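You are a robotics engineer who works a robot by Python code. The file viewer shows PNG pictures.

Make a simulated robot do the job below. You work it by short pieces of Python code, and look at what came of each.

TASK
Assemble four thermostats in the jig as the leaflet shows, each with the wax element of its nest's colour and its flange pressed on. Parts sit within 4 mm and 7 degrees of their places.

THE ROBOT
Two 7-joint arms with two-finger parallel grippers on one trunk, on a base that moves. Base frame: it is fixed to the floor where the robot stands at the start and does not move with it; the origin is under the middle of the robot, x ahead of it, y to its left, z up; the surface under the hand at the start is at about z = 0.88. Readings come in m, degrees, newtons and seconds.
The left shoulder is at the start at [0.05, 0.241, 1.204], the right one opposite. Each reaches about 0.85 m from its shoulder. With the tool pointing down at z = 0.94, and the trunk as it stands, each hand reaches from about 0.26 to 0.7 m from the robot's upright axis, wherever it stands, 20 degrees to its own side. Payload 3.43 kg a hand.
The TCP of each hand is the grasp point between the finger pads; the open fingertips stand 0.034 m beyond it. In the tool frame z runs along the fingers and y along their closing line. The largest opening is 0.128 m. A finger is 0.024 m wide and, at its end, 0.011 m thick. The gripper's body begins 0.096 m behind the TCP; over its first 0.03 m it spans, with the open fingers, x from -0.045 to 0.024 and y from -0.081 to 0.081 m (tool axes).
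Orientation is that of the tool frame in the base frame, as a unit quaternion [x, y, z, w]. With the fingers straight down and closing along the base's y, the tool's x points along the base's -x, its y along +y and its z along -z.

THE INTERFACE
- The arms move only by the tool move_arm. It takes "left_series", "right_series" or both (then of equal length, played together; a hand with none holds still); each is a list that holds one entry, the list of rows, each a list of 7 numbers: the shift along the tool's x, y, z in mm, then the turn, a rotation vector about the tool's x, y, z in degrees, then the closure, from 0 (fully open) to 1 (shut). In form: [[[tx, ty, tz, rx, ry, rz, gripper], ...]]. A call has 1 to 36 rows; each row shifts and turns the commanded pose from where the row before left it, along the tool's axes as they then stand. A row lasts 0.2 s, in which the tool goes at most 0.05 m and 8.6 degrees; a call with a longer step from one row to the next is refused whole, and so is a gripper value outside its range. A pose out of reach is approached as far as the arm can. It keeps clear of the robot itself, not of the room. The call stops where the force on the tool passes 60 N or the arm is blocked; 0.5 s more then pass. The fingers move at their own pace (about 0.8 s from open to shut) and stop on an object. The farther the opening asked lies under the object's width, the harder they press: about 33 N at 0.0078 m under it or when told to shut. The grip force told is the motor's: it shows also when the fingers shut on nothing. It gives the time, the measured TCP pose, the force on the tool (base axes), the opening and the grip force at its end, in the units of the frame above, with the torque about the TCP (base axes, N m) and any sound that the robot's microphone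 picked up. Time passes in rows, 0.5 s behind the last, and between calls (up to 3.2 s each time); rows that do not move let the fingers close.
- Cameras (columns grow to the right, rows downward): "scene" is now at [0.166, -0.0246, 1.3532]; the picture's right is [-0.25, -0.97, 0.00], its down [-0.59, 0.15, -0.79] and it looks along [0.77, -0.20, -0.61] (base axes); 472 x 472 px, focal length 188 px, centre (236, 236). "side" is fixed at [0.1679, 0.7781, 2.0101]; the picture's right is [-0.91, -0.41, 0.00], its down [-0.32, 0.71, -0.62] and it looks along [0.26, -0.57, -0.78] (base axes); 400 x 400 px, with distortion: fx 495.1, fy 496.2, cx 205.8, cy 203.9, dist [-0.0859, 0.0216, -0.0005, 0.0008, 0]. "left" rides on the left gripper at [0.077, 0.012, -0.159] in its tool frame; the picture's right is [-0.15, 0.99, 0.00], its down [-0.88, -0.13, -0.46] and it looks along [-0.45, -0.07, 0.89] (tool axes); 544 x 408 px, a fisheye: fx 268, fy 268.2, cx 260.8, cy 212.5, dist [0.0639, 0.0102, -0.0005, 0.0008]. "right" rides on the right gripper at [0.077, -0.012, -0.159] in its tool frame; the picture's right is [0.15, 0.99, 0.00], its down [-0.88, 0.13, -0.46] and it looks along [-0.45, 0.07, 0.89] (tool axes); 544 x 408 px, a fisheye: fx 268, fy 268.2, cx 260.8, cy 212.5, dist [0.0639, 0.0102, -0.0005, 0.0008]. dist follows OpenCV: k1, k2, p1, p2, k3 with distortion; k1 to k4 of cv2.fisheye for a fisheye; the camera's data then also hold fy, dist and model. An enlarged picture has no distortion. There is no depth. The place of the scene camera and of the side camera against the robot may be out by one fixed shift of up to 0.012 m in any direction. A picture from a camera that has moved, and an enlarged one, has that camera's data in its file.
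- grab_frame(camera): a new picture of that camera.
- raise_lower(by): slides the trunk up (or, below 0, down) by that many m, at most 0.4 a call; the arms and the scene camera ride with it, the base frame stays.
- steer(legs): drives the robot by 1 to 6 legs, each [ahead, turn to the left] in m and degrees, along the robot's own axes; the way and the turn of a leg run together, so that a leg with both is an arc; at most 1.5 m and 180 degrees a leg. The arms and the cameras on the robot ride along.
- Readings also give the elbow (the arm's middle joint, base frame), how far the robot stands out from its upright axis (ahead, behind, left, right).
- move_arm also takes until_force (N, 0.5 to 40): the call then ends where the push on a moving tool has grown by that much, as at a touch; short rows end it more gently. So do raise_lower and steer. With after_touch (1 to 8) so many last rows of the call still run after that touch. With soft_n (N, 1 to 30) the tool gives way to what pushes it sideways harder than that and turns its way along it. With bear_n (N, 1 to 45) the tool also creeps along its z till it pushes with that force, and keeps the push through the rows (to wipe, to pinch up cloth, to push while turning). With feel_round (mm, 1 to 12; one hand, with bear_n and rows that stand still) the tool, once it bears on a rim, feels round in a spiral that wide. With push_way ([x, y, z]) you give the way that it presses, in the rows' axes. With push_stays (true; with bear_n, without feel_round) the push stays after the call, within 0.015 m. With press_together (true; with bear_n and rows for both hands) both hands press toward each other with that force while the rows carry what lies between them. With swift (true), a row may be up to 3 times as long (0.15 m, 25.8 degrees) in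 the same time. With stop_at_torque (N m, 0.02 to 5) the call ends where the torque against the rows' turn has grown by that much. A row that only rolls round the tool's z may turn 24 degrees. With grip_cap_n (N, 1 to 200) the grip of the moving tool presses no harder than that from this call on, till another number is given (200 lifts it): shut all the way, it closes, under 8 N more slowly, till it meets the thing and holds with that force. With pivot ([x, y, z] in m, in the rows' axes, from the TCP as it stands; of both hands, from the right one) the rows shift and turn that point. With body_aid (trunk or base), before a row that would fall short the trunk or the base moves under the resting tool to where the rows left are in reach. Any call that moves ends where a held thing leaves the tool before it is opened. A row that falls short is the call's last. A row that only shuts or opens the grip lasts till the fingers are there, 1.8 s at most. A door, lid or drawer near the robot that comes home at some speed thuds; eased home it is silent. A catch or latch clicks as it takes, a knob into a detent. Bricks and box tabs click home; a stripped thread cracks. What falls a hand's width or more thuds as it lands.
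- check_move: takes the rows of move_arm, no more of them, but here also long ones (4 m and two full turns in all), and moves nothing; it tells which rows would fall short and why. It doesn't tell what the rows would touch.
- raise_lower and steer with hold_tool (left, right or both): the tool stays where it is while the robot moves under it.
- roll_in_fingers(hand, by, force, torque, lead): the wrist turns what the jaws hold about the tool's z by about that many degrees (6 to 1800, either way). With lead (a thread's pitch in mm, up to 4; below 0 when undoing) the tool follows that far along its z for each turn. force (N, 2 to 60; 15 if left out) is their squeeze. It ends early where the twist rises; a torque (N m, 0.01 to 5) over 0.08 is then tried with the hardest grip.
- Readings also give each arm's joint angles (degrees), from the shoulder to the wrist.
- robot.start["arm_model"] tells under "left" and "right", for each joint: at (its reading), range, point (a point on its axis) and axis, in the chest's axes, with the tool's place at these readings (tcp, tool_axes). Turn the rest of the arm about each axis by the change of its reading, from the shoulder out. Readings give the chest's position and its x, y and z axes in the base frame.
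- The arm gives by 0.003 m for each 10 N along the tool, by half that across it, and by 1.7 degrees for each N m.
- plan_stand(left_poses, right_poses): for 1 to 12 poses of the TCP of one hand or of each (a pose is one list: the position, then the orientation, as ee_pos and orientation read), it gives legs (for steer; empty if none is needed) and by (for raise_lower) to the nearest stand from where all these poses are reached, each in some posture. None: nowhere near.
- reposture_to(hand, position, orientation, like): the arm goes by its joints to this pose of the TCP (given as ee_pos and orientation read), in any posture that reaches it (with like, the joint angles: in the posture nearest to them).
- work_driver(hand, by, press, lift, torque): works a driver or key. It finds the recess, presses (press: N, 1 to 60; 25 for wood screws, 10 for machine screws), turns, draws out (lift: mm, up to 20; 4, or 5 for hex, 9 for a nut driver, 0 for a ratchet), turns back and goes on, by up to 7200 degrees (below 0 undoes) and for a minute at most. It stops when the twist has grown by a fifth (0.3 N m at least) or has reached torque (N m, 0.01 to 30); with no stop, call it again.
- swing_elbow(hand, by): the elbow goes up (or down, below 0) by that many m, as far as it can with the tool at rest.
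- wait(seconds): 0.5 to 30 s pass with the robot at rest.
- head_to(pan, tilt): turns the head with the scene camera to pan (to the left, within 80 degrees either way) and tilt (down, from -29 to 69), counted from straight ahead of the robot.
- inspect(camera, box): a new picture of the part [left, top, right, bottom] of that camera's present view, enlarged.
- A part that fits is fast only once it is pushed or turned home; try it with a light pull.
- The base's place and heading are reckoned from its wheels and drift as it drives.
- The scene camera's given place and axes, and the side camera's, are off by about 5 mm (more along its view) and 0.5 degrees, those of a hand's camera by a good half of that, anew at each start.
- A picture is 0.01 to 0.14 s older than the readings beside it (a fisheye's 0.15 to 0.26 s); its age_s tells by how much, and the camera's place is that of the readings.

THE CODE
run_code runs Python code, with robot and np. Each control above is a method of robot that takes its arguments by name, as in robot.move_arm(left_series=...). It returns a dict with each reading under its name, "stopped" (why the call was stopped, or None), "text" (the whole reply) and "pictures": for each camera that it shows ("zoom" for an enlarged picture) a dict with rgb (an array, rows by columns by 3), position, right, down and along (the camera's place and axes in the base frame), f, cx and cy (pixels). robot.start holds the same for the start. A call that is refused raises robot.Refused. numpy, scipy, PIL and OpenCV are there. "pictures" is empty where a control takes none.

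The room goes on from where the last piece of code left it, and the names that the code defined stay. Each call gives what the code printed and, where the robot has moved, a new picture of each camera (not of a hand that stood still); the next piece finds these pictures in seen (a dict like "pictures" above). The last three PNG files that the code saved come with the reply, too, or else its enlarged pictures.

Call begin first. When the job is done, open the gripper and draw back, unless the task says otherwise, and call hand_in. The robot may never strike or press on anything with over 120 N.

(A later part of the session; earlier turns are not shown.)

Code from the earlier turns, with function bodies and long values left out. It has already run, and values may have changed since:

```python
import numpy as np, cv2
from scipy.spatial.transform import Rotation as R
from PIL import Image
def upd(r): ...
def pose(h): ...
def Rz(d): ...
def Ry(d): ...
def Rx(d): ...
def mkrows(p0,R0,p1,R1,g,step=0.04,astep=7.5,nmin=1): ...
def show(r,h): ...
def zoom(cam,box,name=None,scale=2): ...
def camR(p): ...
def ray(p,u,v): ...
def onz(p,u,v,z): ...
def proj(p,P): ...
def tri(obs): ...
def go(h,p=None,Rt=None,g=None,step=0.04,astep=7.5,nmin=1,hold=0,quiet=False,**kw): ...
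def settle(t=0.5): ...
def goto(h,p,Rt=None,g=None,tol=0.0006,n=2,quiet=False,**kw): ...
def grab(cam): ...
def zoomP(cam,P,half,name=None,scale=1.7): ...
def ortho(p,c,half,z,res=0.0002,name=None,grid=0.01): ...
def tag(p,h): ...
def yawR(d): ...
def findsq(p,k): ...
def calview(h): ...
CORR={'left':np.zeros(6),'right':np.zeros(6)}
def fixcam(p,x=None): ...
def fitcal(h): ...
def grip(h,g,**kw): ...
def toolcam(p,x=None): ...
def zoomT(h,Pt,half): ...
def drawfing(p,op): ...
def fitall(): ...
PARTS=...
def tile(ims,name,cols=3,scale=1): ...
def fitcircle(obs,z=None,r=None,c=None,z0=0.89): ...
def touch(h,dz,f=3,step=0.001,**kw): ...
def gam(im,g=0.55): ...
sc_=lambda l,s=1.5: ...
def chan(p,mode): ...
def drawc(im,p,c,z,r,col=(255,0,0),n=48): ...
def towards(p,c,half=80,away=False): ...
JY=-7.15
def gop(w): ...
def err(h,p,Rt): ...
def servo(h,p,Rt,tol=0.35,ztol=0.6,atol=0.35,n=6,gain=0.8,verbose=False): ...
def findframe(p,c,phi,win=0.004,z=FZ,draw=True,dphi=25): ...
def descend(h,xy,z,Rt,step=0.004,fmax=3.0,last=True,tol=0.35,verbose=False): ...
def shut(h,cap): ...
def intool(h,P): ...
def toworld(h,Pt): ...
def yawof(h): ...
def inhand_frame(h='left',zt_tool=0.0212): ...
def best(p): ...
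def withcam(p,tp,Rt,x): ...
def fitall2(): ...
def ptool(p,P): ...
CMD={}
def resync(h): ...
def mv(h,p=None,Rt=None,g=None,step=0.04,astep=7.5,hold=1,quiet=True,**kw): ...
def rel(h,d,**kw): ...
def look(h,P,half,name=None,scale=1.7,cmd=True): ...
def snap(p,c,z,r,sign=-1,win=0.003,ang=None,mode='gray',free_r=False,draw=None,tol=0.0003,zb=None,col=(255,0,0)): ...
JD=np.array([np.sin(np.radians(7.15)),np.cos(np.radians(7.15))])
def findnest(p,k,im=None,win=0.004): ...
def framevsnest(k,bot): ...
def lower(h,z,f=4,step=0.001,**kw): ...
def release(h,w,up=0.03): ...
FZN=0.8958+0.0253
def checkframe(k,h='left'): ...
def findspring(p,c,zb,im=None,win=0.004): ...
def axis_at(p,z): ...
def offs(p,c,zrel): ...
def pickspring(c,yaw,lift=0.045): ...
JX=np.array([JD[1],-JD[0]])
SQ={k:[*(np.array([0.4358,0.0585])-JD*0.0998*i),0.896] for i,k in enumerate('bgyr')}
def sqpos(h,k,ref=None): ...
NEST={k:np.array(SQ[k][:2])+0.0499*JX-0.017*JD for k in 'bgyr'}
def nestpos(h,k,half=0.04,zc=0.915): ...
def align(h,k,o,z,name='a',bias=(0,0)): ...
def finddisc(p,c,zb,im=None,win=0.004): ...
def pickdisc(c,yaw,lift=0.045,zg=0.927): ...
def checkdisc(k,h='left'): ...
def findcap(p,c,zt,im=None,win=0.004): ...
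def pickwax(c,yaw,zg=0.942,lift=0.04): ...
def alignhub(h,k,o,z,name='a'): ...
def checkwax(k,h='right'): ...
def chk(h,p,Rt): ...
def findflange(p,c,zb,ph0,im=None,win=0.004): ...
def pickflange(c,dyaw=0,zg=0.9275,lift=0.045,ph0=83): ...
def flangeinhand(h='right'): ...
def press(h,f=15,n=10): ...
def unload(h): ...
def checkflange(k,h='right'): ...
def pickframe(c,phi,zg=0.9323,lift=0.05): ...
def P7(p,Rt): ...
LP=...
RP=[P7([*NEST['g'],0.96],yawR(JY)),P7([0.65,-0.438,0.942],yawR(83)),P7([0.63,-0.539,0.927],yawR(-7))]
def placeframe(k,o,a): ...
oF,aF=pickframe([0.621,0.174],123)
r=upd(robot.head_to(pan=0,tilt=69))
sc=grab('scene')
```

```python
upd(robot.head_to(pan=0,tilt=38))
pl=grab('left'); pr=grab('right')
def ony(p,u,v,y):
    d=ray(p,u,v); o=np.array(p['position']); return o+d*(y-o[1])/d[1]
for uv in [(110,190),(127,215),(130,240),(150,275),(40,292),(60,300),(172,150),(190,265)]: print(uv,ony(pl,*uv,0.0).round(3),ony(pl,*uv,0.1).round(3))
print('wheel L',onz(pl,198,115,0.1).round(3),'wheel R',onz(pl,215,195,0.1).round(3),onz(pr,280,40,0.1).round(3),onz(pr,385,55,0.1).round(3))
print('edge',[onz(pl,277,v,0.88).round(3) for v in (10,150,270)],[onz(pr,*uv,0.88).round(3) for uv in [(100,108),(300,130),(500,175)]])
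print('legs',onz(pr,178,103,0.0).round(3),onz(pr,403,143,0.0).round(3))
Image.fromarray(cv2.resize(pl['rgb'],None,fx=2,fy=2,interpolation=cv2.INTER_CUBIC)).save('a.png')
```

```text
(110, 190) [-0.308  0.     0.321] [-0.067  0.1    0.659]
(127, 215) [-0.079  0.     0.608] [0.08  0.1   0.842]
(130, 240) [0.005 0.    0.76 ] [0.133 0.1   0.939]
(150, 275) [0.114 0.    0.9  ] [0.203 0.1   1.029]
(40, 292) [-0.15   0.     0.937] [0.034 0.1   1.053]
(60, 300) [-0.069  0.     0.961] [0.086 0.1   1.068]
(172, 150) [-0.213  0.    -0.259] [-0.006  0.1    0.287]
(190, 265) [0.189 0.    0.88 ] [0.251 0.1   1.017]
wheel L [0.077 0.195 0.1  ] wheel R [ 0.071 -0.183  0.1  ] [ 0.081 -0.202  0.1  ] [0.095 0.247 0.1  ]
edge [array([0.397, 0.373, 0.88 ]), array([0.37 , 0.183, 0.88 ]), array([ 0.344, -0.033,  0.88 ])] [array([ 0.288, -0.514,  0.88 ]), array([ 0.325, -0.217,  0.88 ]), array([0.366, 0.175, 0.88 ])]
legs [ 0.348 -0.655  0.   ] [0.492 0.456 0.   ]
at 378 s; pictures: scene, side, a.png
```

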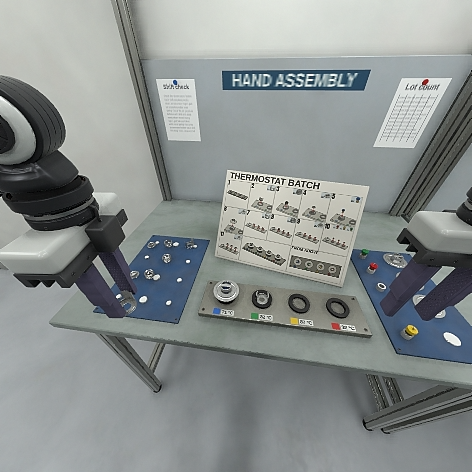

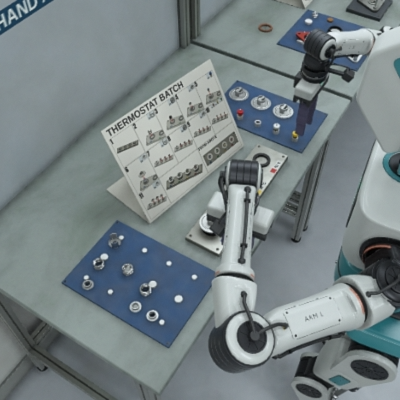

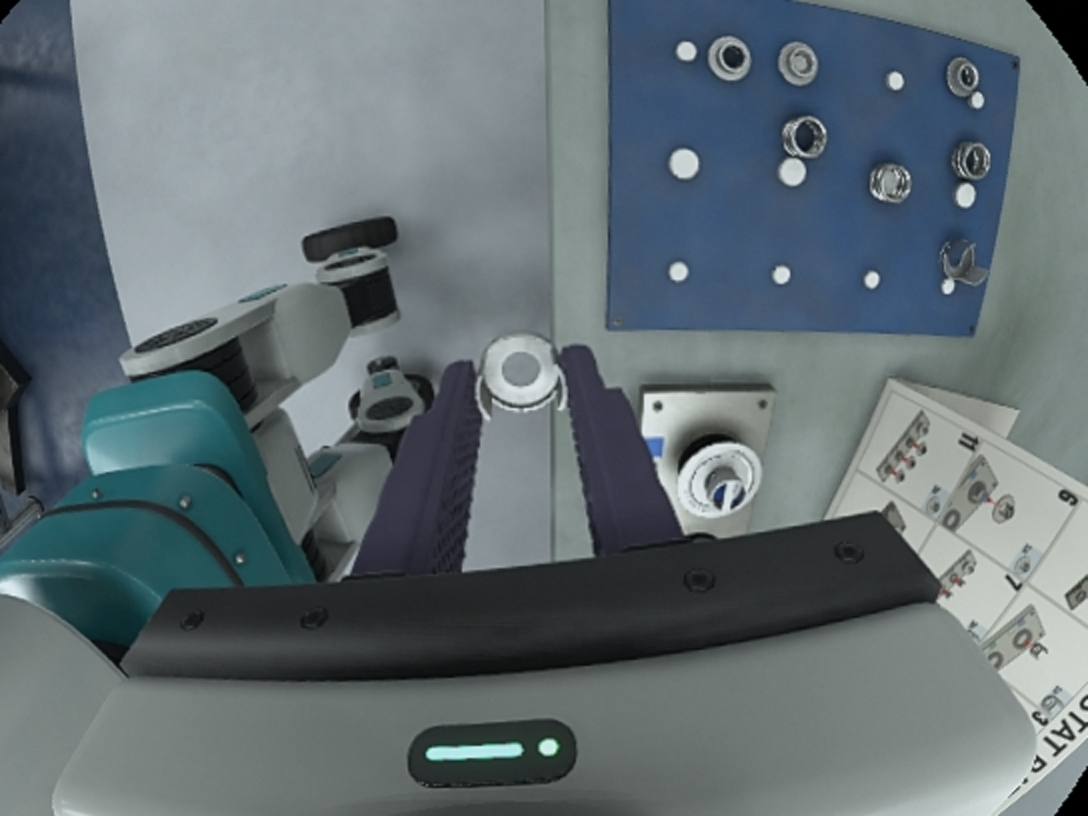

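```python
r=upd(robot.steer(legs=[[0,-65],[0.115,0],[0,55]])); print(r['text'])
```

```text
t: 384.7
left_ee_pos: [0.4305, 0.0283, 1.1005]
left_orientation: [0.767, 0.641, 0.001, 0.0]
left_force: [-1.1, 0.1, -0.7]
left_ft_torque: [0.02, 0.02, 0.02]
left_opening: 0.033
left_grasp_force: 9.9
left_joint angles: [110.4, 52.3, -86.7, 122.1, 111.1, -99.6, -17.8]
left_elbow: [0.3745, 0.3191, 1.2764]
right_ee_pos: [0.3355, -0.4325, 1.1002]
right_orientation: [0.15, 0.989, 0.001, 0.001]
right_force: [0.6, 0.4, -0.6]
right_ft_torque: [0.04, 0.0, -0.02]
right_opening: 0.0436
right_grasp_force: 0.0
right_joint angles: [96.1, 64.9, -69.3, 124.7, -72.2, 109.6, -109.7]
right_elbow: [0.1499, -0.6437, 1.227]
trunk travel left (down, up): [-0.378, 0.023]
robot x, y, heading: [0.0508, -0.1041, -10.6]
stands out: [0.416, 0.28, 0.534, 0.58]
chest position: [0.0505, -0.1036, 1.2074]
chest axes: [[0.9835, -0.1809, 0.0001], [0.1809, 0.9835, 0.0002], [-0.0001, -0.0002, 1.0]]
head pan, tilt: [0.1, 38.0]
at 385 s; pictures: scene, right, left, side
```

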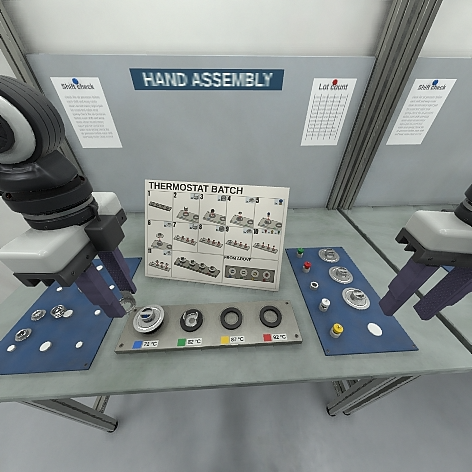

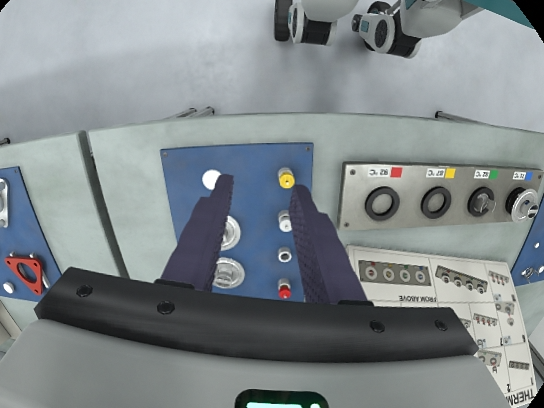

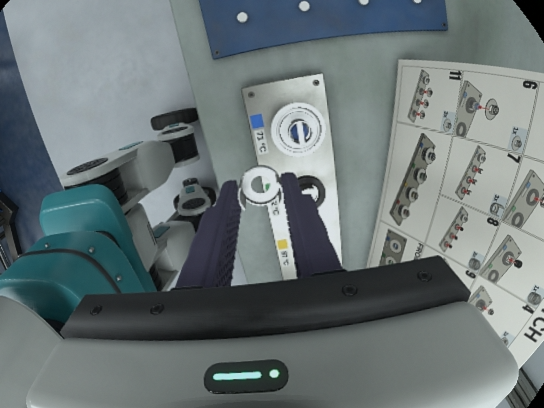

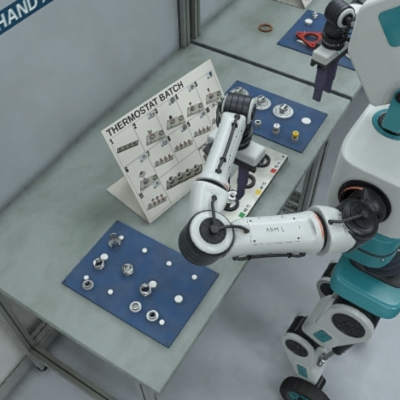

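```python
r=upd(robot.steer(legs=[[0.05,0]])); print(r['stopped'],r['robot x, y, heading'],r['left_force'],r['right_force'])
resync('left'); resync('right')
for n,p,Rt in [('y',[*NEST['y'],0.94],yawR(JY)),('r',[*NEST['r'],0.94],yawR(JY)),('r90',[*NEST['r'],0.94],yawR(JY-90)),('rhi',[*NEST['r'],1.02],yawR(JY)),('D4',[0.705,0.329,0.927],yawR(-97)),('F4',[0.708,0.186,0.932],yawR(33)),('S4',[0.71,0.265,0.93],yawR(-97))]: print(n,chk('left',p,Rt)[:260])
for n,p,Rt in [('g',[*NEST['g'],0.955],yawR(JY)),('ghi',[*NEST['g'],1.02],yawR(JY)),('Wg',[0.65,-0.438,0.942],yawR(45)),('Wr',[0.583,-0.43,0.942],yawR(30)),('L4',[0.63,-0.539,0.927],yawR(-7)),('Wy',[0.383,-0.405,0.942],yawR(-7))]: print(n,chk('right',p,Rt)[:260])
```

```text
None [0.1001, -0.1135, -10.3] [-0.4, 0.4, 0.5] [0.8, 0.7, 0.1]
y every row is in reach
r every row is in reach
r90 every row is in reach
rhi every row is in reach
D4 every row is in reach
F4 every row is in reach
S4 every row is in reach
g every row is in reach
ghi every row is in reach
Wg right hand would fall short: row 3, 4 (row 3: joint 7 at its end (1 is at the shoulder); short by 0.015 m and 3.0 degrees; another posture of the arm reaches the last pose; with body_aid the robot looks for a place from which the rows are in reach)
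Wr right hand would fall short: row 3 (row 3: joint 7 at its end (1 is at the shoulder); short by 0.014 m and 3.0 degrees; another posture of the arm reaches the last pose; with body_aid the robot looks for a place from which the rows are in reach)
L4 every row is in reach
Wy every row is in reach
at 387 s; pictures: scene, right, left, side
```

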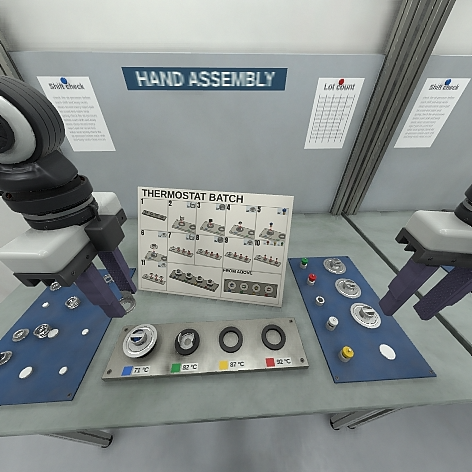

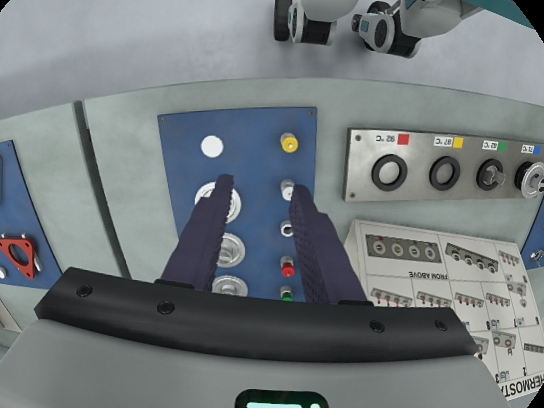

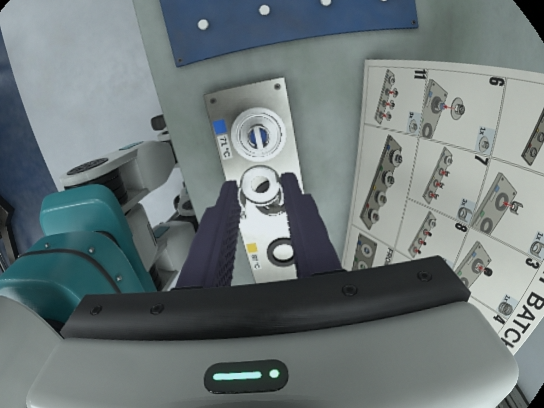

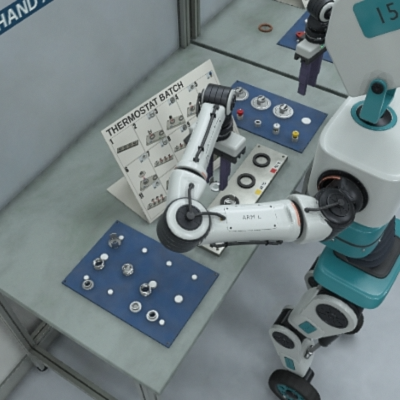

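```python
def relocalise(h):
    global JY,JD,JX,NEST,SQ
    A_=[];B_=[]
    for k in 'bgyr':
        s,a=sqpos(h,k); print(k,s,round(a),((s-SQ[k][:2])*1000).round(1) if s is not None else None)
        if s is not None and 270<a<300: A_.append(SQ[k][:2]); B_.append(s)
    A_=np.array(A_);B_=np.array(B_); a0=A_.mean(0); b0=B_.mean(0); H=(A_-a0).T@(B_-b0); th=np.arctan2(H[0,1]-H[1,0],H[0,0]+H[1,1])
    M=np.array([[np.cos(th),-np.sin(th)],[np.sin(th),np.cos(th)]]); T=lambda p:M@(np.array(p[:2])-a0)+b0
    print('turn',np.degrees(th),'shift',(b0-a0)*1000)
    JY+=np.degrees(th); JD=M@JD; JX=M@JX
    for k in 'bgyr': SQ[k]=[*T(SQ[k]),0.896]; NEST[k]=T(NEST[k])
    for k in PARTS: PARTS[k]=list(T(PARTS[k]))
    return T
mv('left',[0.47,-0.11,1.04],yawR(JY)); settle()
T=relocalise('left'); print(JY,NEST)
Image.fromarray(grab('left')['rgb'][::4,::4]).save('a.png')
```

```text
b [0.43728381 0.05953152] 288 [1.5 1. ]
g [ 0.42503864 -0.03956986] 289 [1.7 1. ]
y [ 0.41278381 -0.13876121] 289 [1.8 0.8]
r [ 0.40050709 -0.23811183] 290 [2.  0.5]
turn 0.10632165761764596 shift [1.73610709 0.80804087]
-7.043678342382354 {'b': array([0.4846992 , 0.03635163]), 'g': array([ 0.47246113, -0.06269518]), 'y': array([ 0.46022306, -0.16174198]), 'r': array([ 0.44798499, -0.26078879])}
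at 391 s; pictures: scene, left, side, a.png
```

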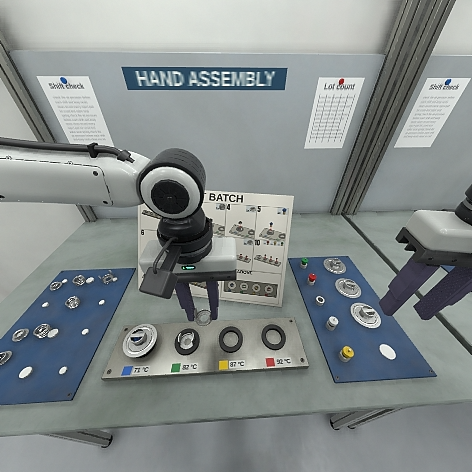

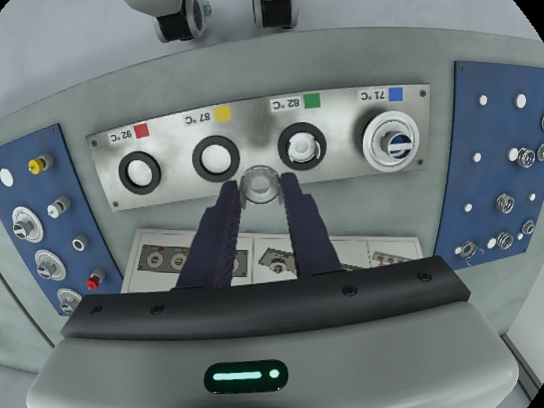

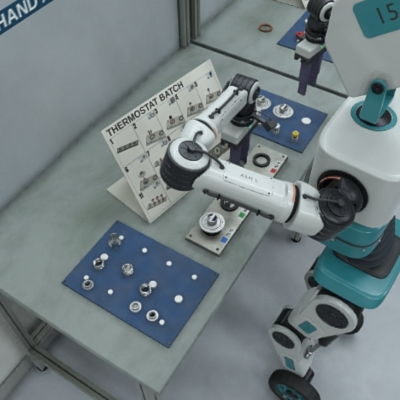

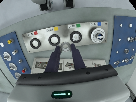

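```python
def placeframe(k,o,a,via=True):
    h='left'
    if via: mv(h,np.r_[CMD[h][0][:2],1.02]); mv(h,[0.52,0.12,1.02],yawR(JY-a))
    mv(h,[*NEST[k],1.02],yawR(JY-a)); mv(h,[*NEST[k],0.975],step=0.02)
    ims=align(h,k,o,[0.960,0.9545,0.952])
    r=lower(h,0.938,4)
    p=look(h,[*NEST[k],0.91],0.04); tile([ims[-1],p['rgb']],'a',2)
    assert r['stopped'] and CMD[h][0][2]<0.9445
    release(h,0.046,0.035); im=checkframe(k); tile([ims[-1],p['rgb'],im],'a',3)
placeframe('y',np.array([0.0005,-0.0001,0.0463]),0,via=False)
```

```text
nest [ 0.4606 -0.1612] d [1.1  0.67] tilt [-0.04  0.15]
nest [ 0.4605 -0.1613] d [-0.29  0.18] tilt [0.06 0.18]
nest [ 0.4601 -0.1614] d [-0.64 -0.34] tilt [-0.01  0.11]
STOP stopped in row 13 (left hand): the force on the tool changed by as much as was asked; the commanded pose now l | [ 0.4615 -0.1638  0.9417] [0.1, 0.0, 0.6]
z cmd [ 0.4606 -0.1618  0.9426] read [ 0.4601 -0.1622  0.9432] F [-0.3, 1.0, -0.3] T [0.0, -0.02, 0.0] open 0.033
y frame-nest mm [-0.65 -0.25] yaw err 0.2 1.69 nest [ 0.4602707  -0.16132652] 0.85
at 403 s; pictures: scene, left, side, a.png
```

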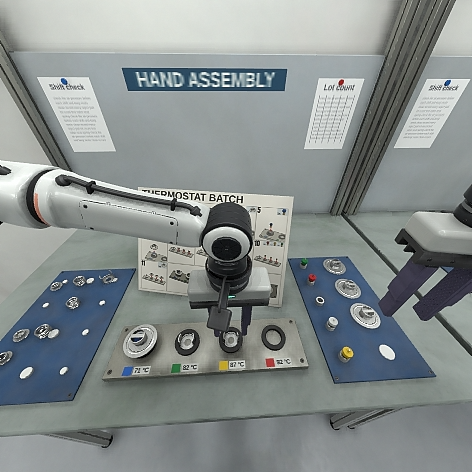

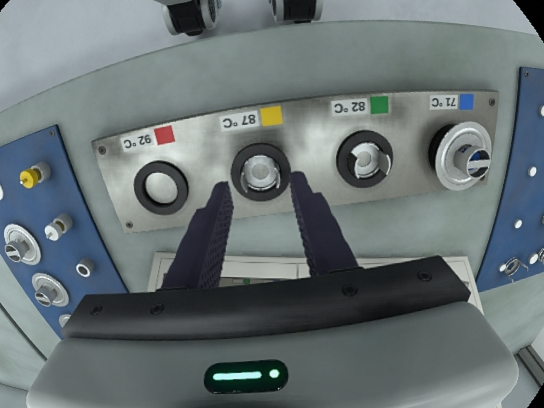

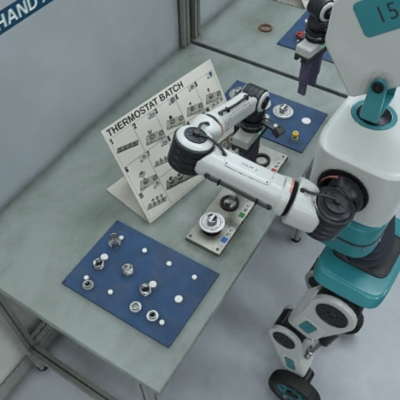

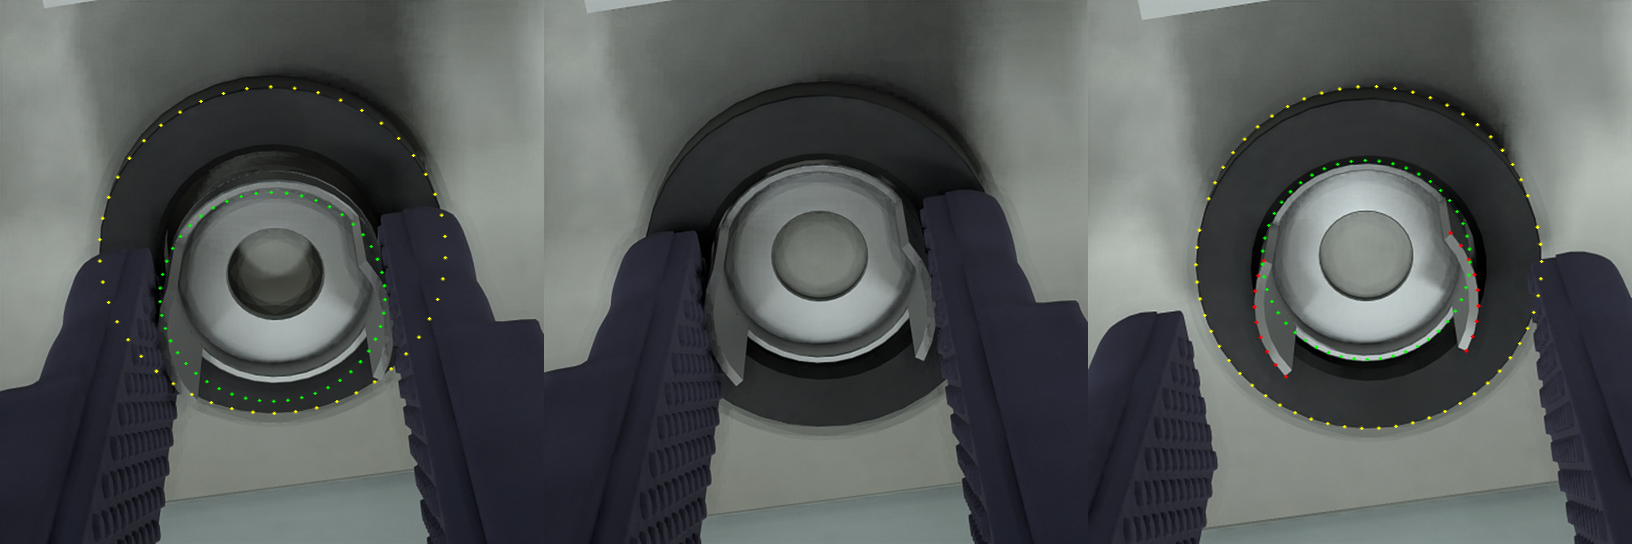

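```python
mv('right',[0.36,-0.57,1.10],yawR(-25))
mv('left',np.r_[CMD['left'][0][:2],1.02]); mv('left',[0.52,0.17,1.02],yawR(15)); mv('left',[*PARTS['F4'],1.02],yawR(36))
oF,aF=pickframe(np.array(PARTS['F4'])+[-0.001,0.001],126)
```

```text
frame [0.70857338 0.18889725] 130.75 1.35 [99.9, 52.4, -107.4, 70.9, 98.8, -83.1, 63.7]
off [ 0.26581751 -0.48283976] 131.0 1.26
z cmd [0.709  0.1883 0.9323] read [0.7079 0.1881 0.9302] F [0.1, 1.4, 0.2] T [0.0, 0.01, -0.03] open 0.0461
off [-0.80646618  0.45137145] 130.5 1.34
left t 416.6 pos [0.7079, 0.1881, 0.9303] q [-0.349, 0.937, -0.001, 0.0] F [0.2, 0.0, 0.6] T [-0.03, 0.01, 0.02] open 0.0329 gf 9.8 stop None
inhand [-0.90060025 -0.19405618 21.00133808] [-0.69451359 -0.02257422 45.10118134] 0.4 0.98 ang 1.3941451685500965 0.0329
at 420 s; pictures: scene, right, left, side, a.png
```

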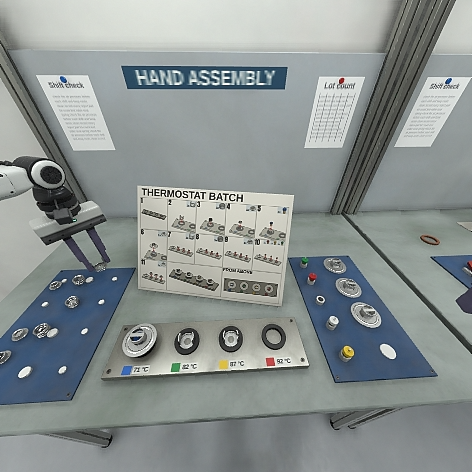

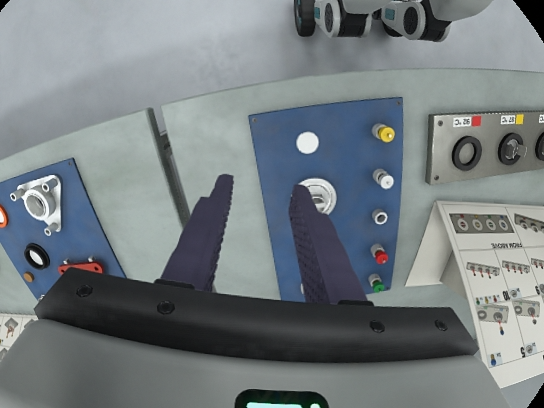

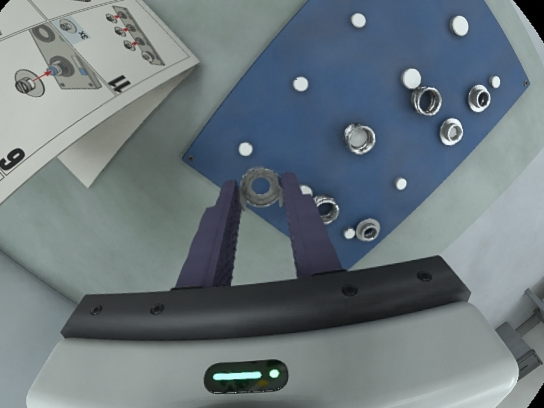

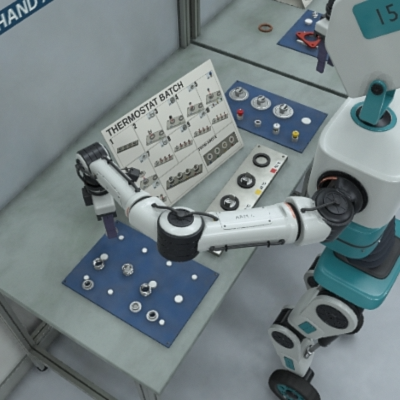

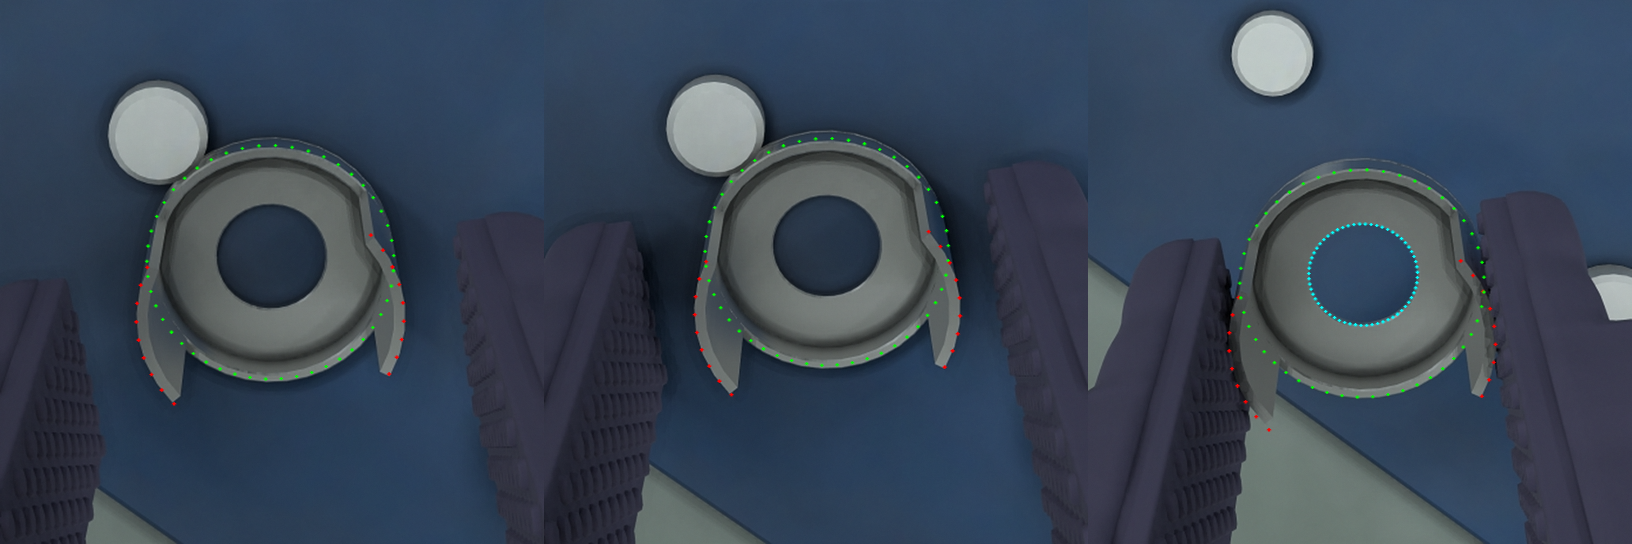

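```python
LASTB={}
def look(h,P,half,name=None,scale=1.7):
    p=tag(zoomP(h,P,half,name,scale),h); tp,Rt=best(p)
    if np.linalg.norm(tp-CMD[h][0])<0.003:
        if h not in LASTB or np.linalg.norm(tp-LASTB[h])>0.0006:
            CMD[h]=(0.7*CMD[h][0]+0.3*tp,R.from_rotvec(0.3*(Rt*CMD[h][1].inv()).as_rotvec())*CMD[h][1]); LASTB[h]=tp
        tp=CMD[h][0].copy()
    return withcam(p,tp,Rt,CORR[h])
placeframe('r',np.array([-0.0004,-0.0001,0.0455]),0)
```

```text
nest [ 0.4476 -0.2612] d [-0.23 -0.03] tilt [-0.08 -0.22]
nest [ 0.4472 -0.2619] d [-0.54 -0.93] tilt [-0.17 -0.24]
nest [ 0.4483 -0.2612] d [1.   0.62] tilt [-0.13 -0.23]
STOP stopped in row 14 (left hand): the force on the tool changed by as much as was asked; the commanded pose now l | [ 0.4476 -0.2623  0.9412] [-0.3, -0.6, 1.2]
z cmd [ 0.4477 -0.2618  0.9417] read [ 0.4476 -0.2623  0.9412] F [-0.3, -0.4, 0.2] T [0.0, -0.02, -0.03] open 0.0329
r frame-nest mm [ 0.1  -0.55] yaw err -0.5 1.72 nest [ 0.44763166 -0.26152525] 0.84
at 437 s; pictures: scene, left, side, a.png
```

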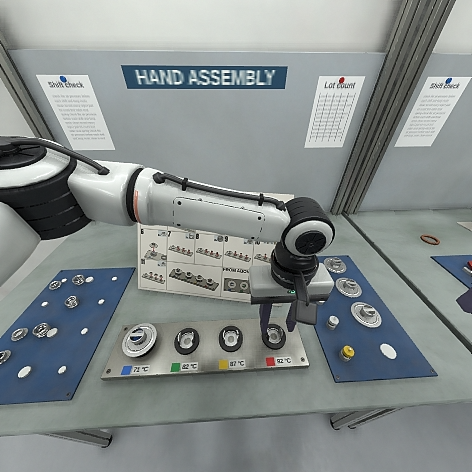

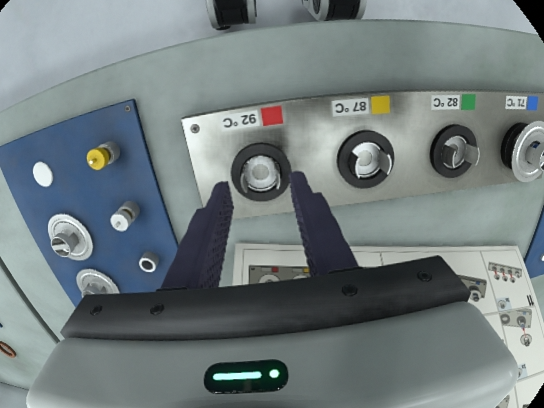

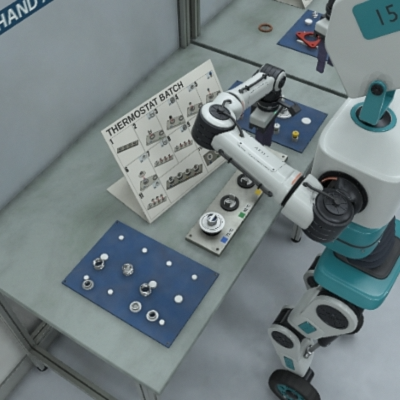

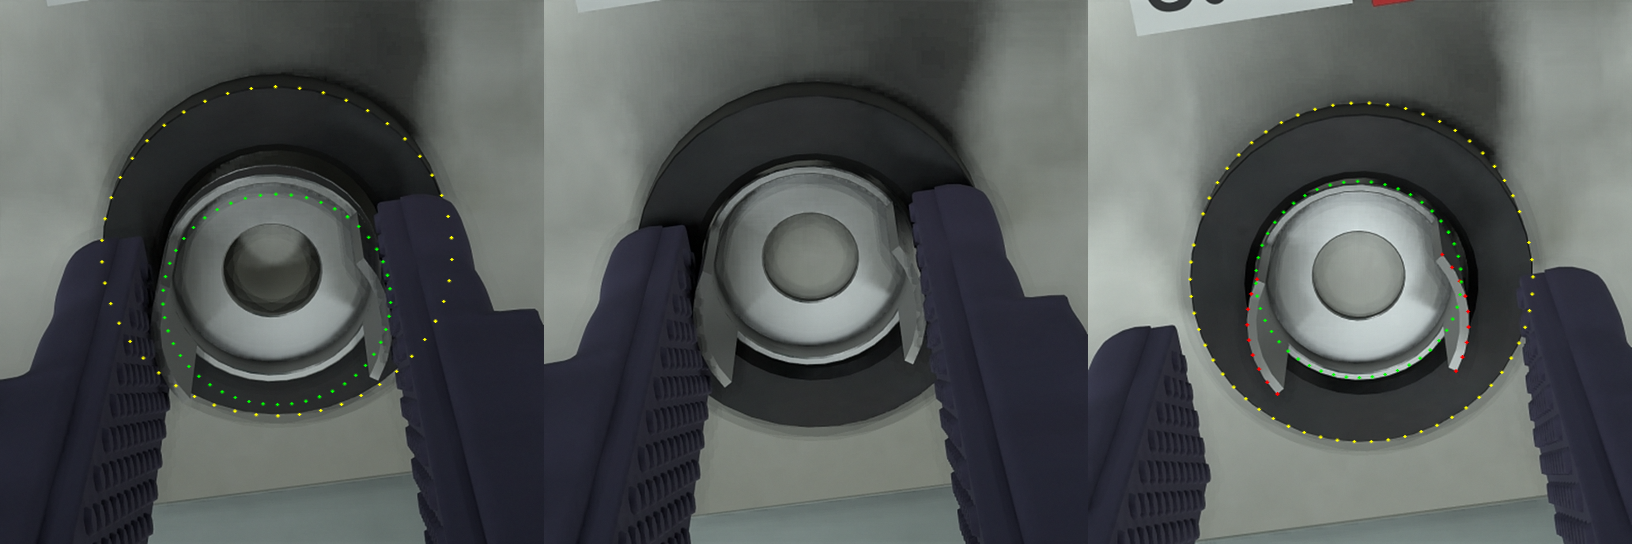

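```python
def tomat(c,yaw):
    h='left'; mv(h,np.r_[CMD[h][0][:2],1.02]); mv(h,[0.52,0.14,1.02],yawR(yaw)); mv(h,[*c,1.0])
def tonest(k,yaw,z):
    h='left'; mv(h,np.r_[CMD[h][0][:2],1.015]); mv(h,[0.52,0.12,1.015],yawR(yaw)); mv(h,[*NEST[k],1.015]); mv(h,[*NEST[k],z],step=0.02)
def framebias(k,h='left'):
    settle(); p,nc=nestpos(h,k); c,ph,s,im=findframe(p,nc,JY+90,z=FZN,win=0.0015,dphi=12); print('frame-nest',((c-nc)*1000).round(2),round(ph-JY-90,1),s)
    return (c-nc if s>0.7 and np.linalg.norm(c-nc)<0.0012 else np.zeros(2)),im
def placespring(k,o):
    h='left'; tonest(k,JY-90,0.99)
    b,im0=framebias(k)
    ims=align(h,k,o,[0.975,0.9695,0.967],bias=b)
    r=lower(h,0.936,3)
    p=look(h,[*NEST[k],0.91],0.04); tile([ims[-1],p['rgb']],'a',2)
    assert r['stopped'] and CMD[h][0][2]<0.9435
    release(h,0.040,0.04); im=checkframe(k); tile([im0,p['rgb'],im],'a',3)
tomat(PARTS['S2'],JY-90)
oS,bS=pickspring(np.array(PARTS['S2'])+[-0.0005,0.001],JY-90)
```

```text
spring [0.55836686 0.28353196] 0.013386529426042947 0.88
z cmd [0.5584 0.2834 0.929 ] read [0.5585 0.2842 0.9307] F [0.0, 0.7, -0.4] T [-0.02, 0.02, -0.01] open 0.04
off [-0.02877904  0.35300666] 0.83
left t 449.2 pos [0.5585, 0.2842, 0.9307] q [0.75, 0.662, 0.002, -0.002] F [-0.5, 0.4, -1.2] T [0.01, 0.0, 0.01] open 0.0265 gf 9.8 stop None
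inhand [ 0.28534865 -0.0541342  35.39000314] 0.77 0.0265
at 452 s; pictures: scene, left, side, a.png
```

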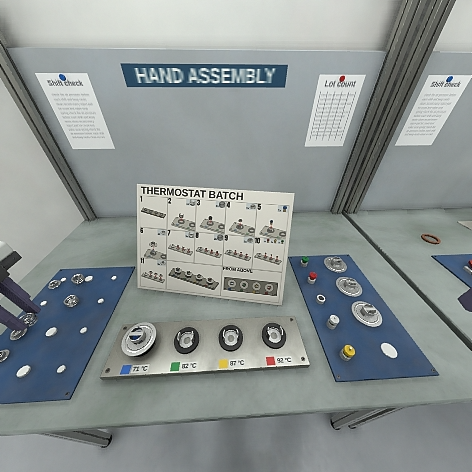

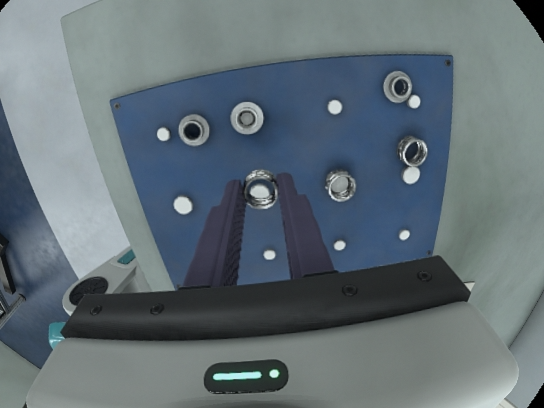

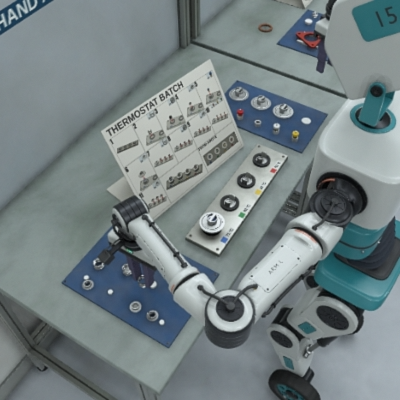

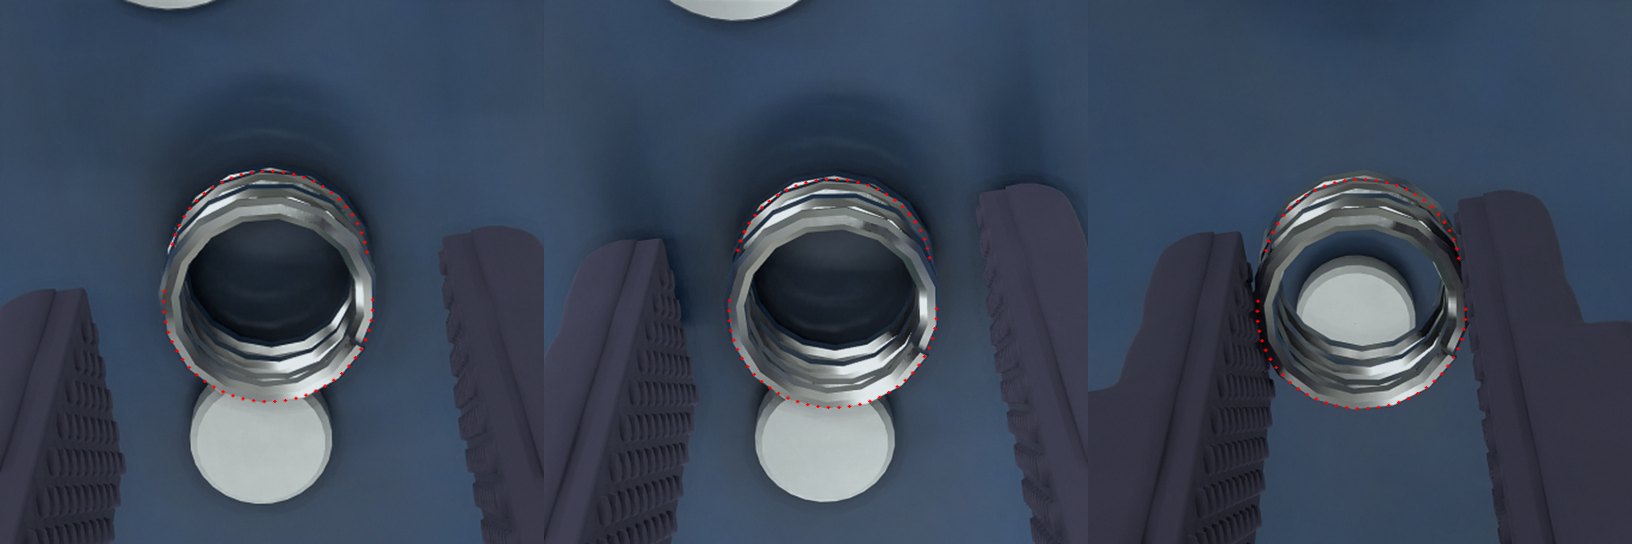

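```python
placespring('g',oS)
import shutil; shutil.copy('a.png','b.png')
tomat(PARTS['S3'],JY-90)
oS,bS=pickspring(np.array(PARTS['S3'])+[-0.002,0.001],JY-90)
```

```text
frame-nest [0.7  0.05] -1.5 1.31
nest [ 0.4724 -0.0625] d [ 0.69 -0.76] tilt [0.   0.23]
nest [ 0.4721 -0.0626] d [-0.17 -0.11] tilt [0.07 0.21]
nest [ 0.4719 -0.0622] d [-0.09  0.54] tilt [-0.03  0.19]
STOP stopped in row 29 (left hand): the force on the tool changed by as much as was asked; the commanded pose now l | [ 0.4712 -0.0632  0.9405] [0.2, 0.1, 0.0]
z cmd [ 0.4718 -0.0635  0.941 ] read [ 0.4712 -0.0632  0.9405] F [0.4, 0.9, 0.4] T [0.02, -0.03, 0.0] open 0.0265
g frame-nest mm [ 0.15 -0.35] yaw err -0.5 1.97 nest [ 0.47210015 -0.06318352] 0.67
spring [0.6309372  0.24997637] 0.013445712622373032 0.98
z cmd [0.6309 0.25   0.929 ] read [0.6316 0.2492 0.9289] F [0.1, 0.3, -0.5] T [-0.03, -0.01, -0.01] open 0.0395
off [-0.89407979  1.1902128 ] 0.93
left t 481.3 pos [0.6313, 0.2492, 0.9286] q [0.749, 0.662, 0.0, 0.0] F [-0.3, 0.3, 0.1] T [-0.02, 0.0, -0.01] open 0.0277 gf 8.7 stop None
inhand [ 0.18010771 -0.09526773 34.91013287] 0.8 0.0277
at 484 s; pictures: scene, left, side, b.png, a.png
```

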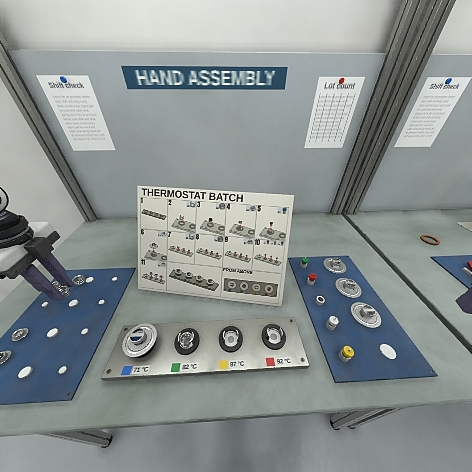

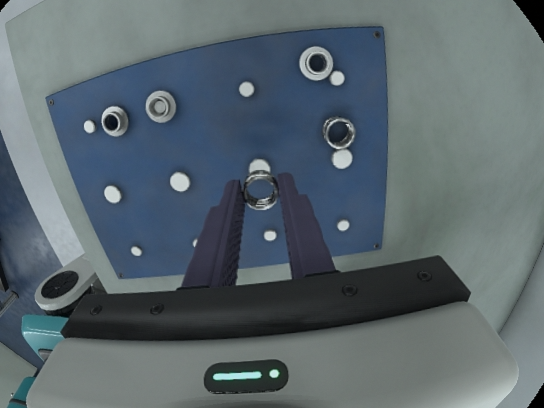

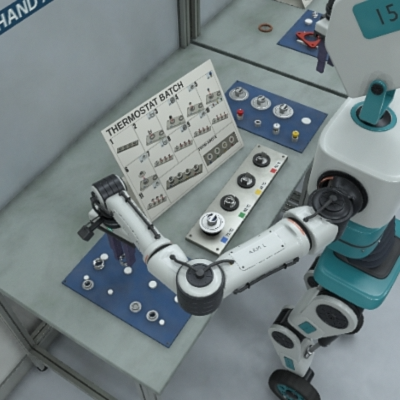

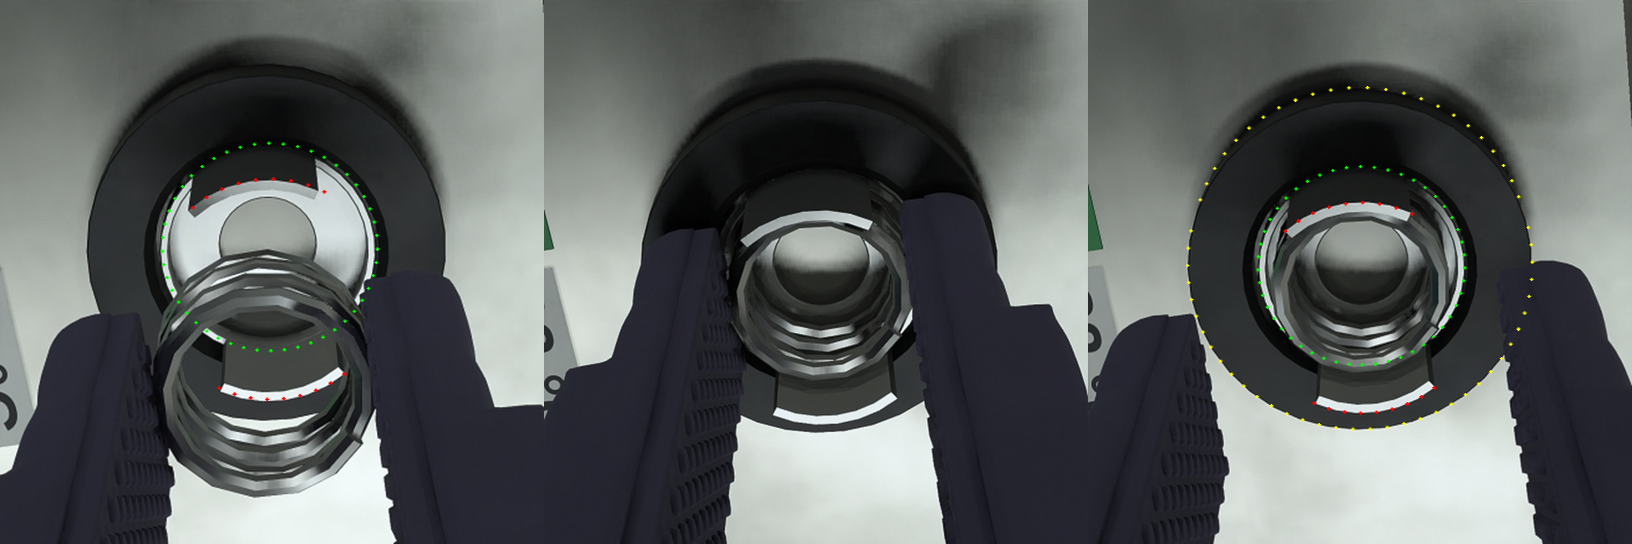

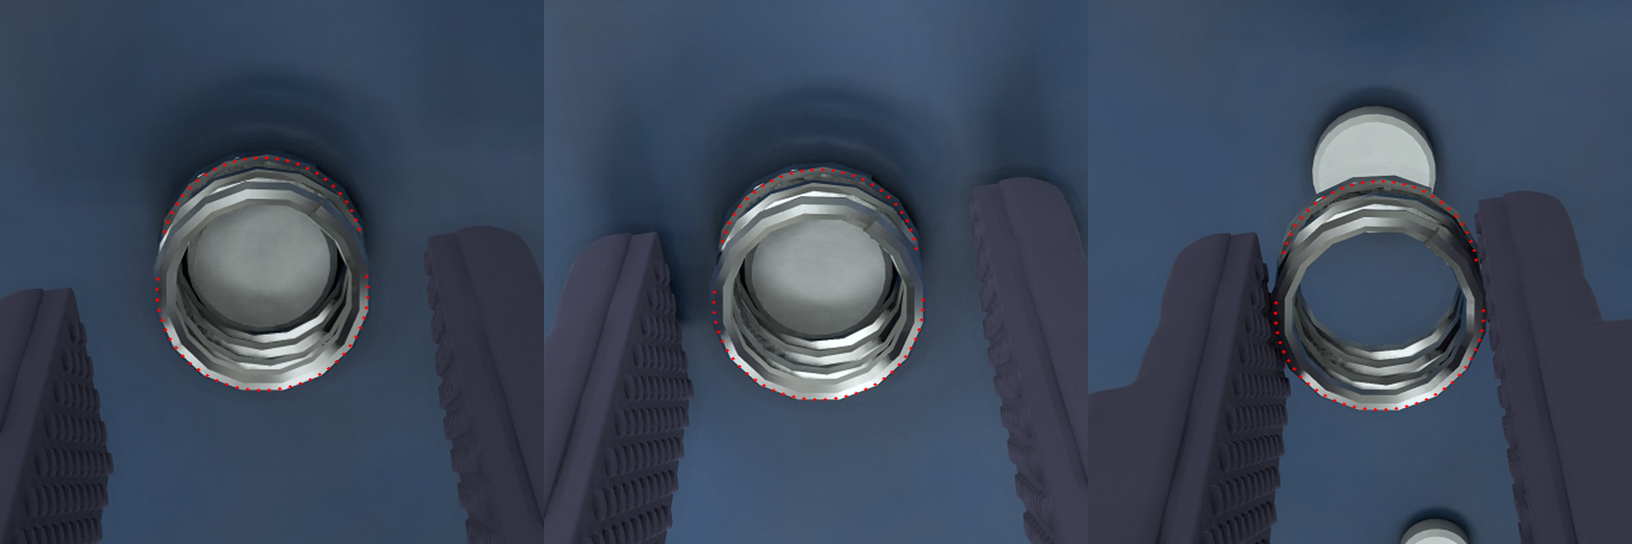

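```python
placespring('y',oS); shutil.copy('a.png','b.png')
tomat(PARTS['S4'],JY-90)
oS,bS=pickspring(np.array(PARTS['S4'])+[-0.002,0.002],JY-90)
```

```text
frame-nest [ 0.   -0.05] -1.8 1.35
nest [ 0.4611 -0.1621] d [ 1.1  -0.69] tilt [ 0.05 -0.03]
nest [ 0.4607 -0.1617] d [0.06 0.43] tilt [ 0.04 -0.13]
nest [ 0.4604 -0.1617] d [-0.08 -0.13] tilt [-0.04 -0.14]
STOP stopped in row 30 (left hand): the force on the tool changed by as much as was asked; the commanded pose now l | [ 0.46   -0.1621  0.9395] [0.8, 0.5, 0.2]
z cmd [ 0.4607 -0.162   0.94  ] read [ 0.46   -0.1621  0.9395] F [0.6, 0.7, -0.2] T [0.0, 0.0, -0.01] open 0.0277
y frame-nest mm [-0.1 -0.4] yaw err 0.0 1.83 nest [ 0.45975374 -0.16110781] 0.58
spring [0.70856222 0.26838393] 0.013412099270887368 0.96
z cmd [0.7085 0.2684 0.929 ] read [0.7083 0.2669 0.9275] F [1.0, 0.4, 0.2] T [0.04, -0.02, 0.03] open 0.0399
off [0.90901482 0.26054949] 0.93
left t 514.4 pos [0.7084, 0.2669, 0.9276] q [0.749, 0.662, 0.0, 0.0] F [0.7, -0.1, 0.5] T [-0.04, 0.01, 0.01] open 0.0277 gf 8.7 stop None
inhand [ 0.33486854  0.08963234 34.69299896] 0.68 0.0277
at 517 s; pictures: scene, left, side, b.png, a.png
```

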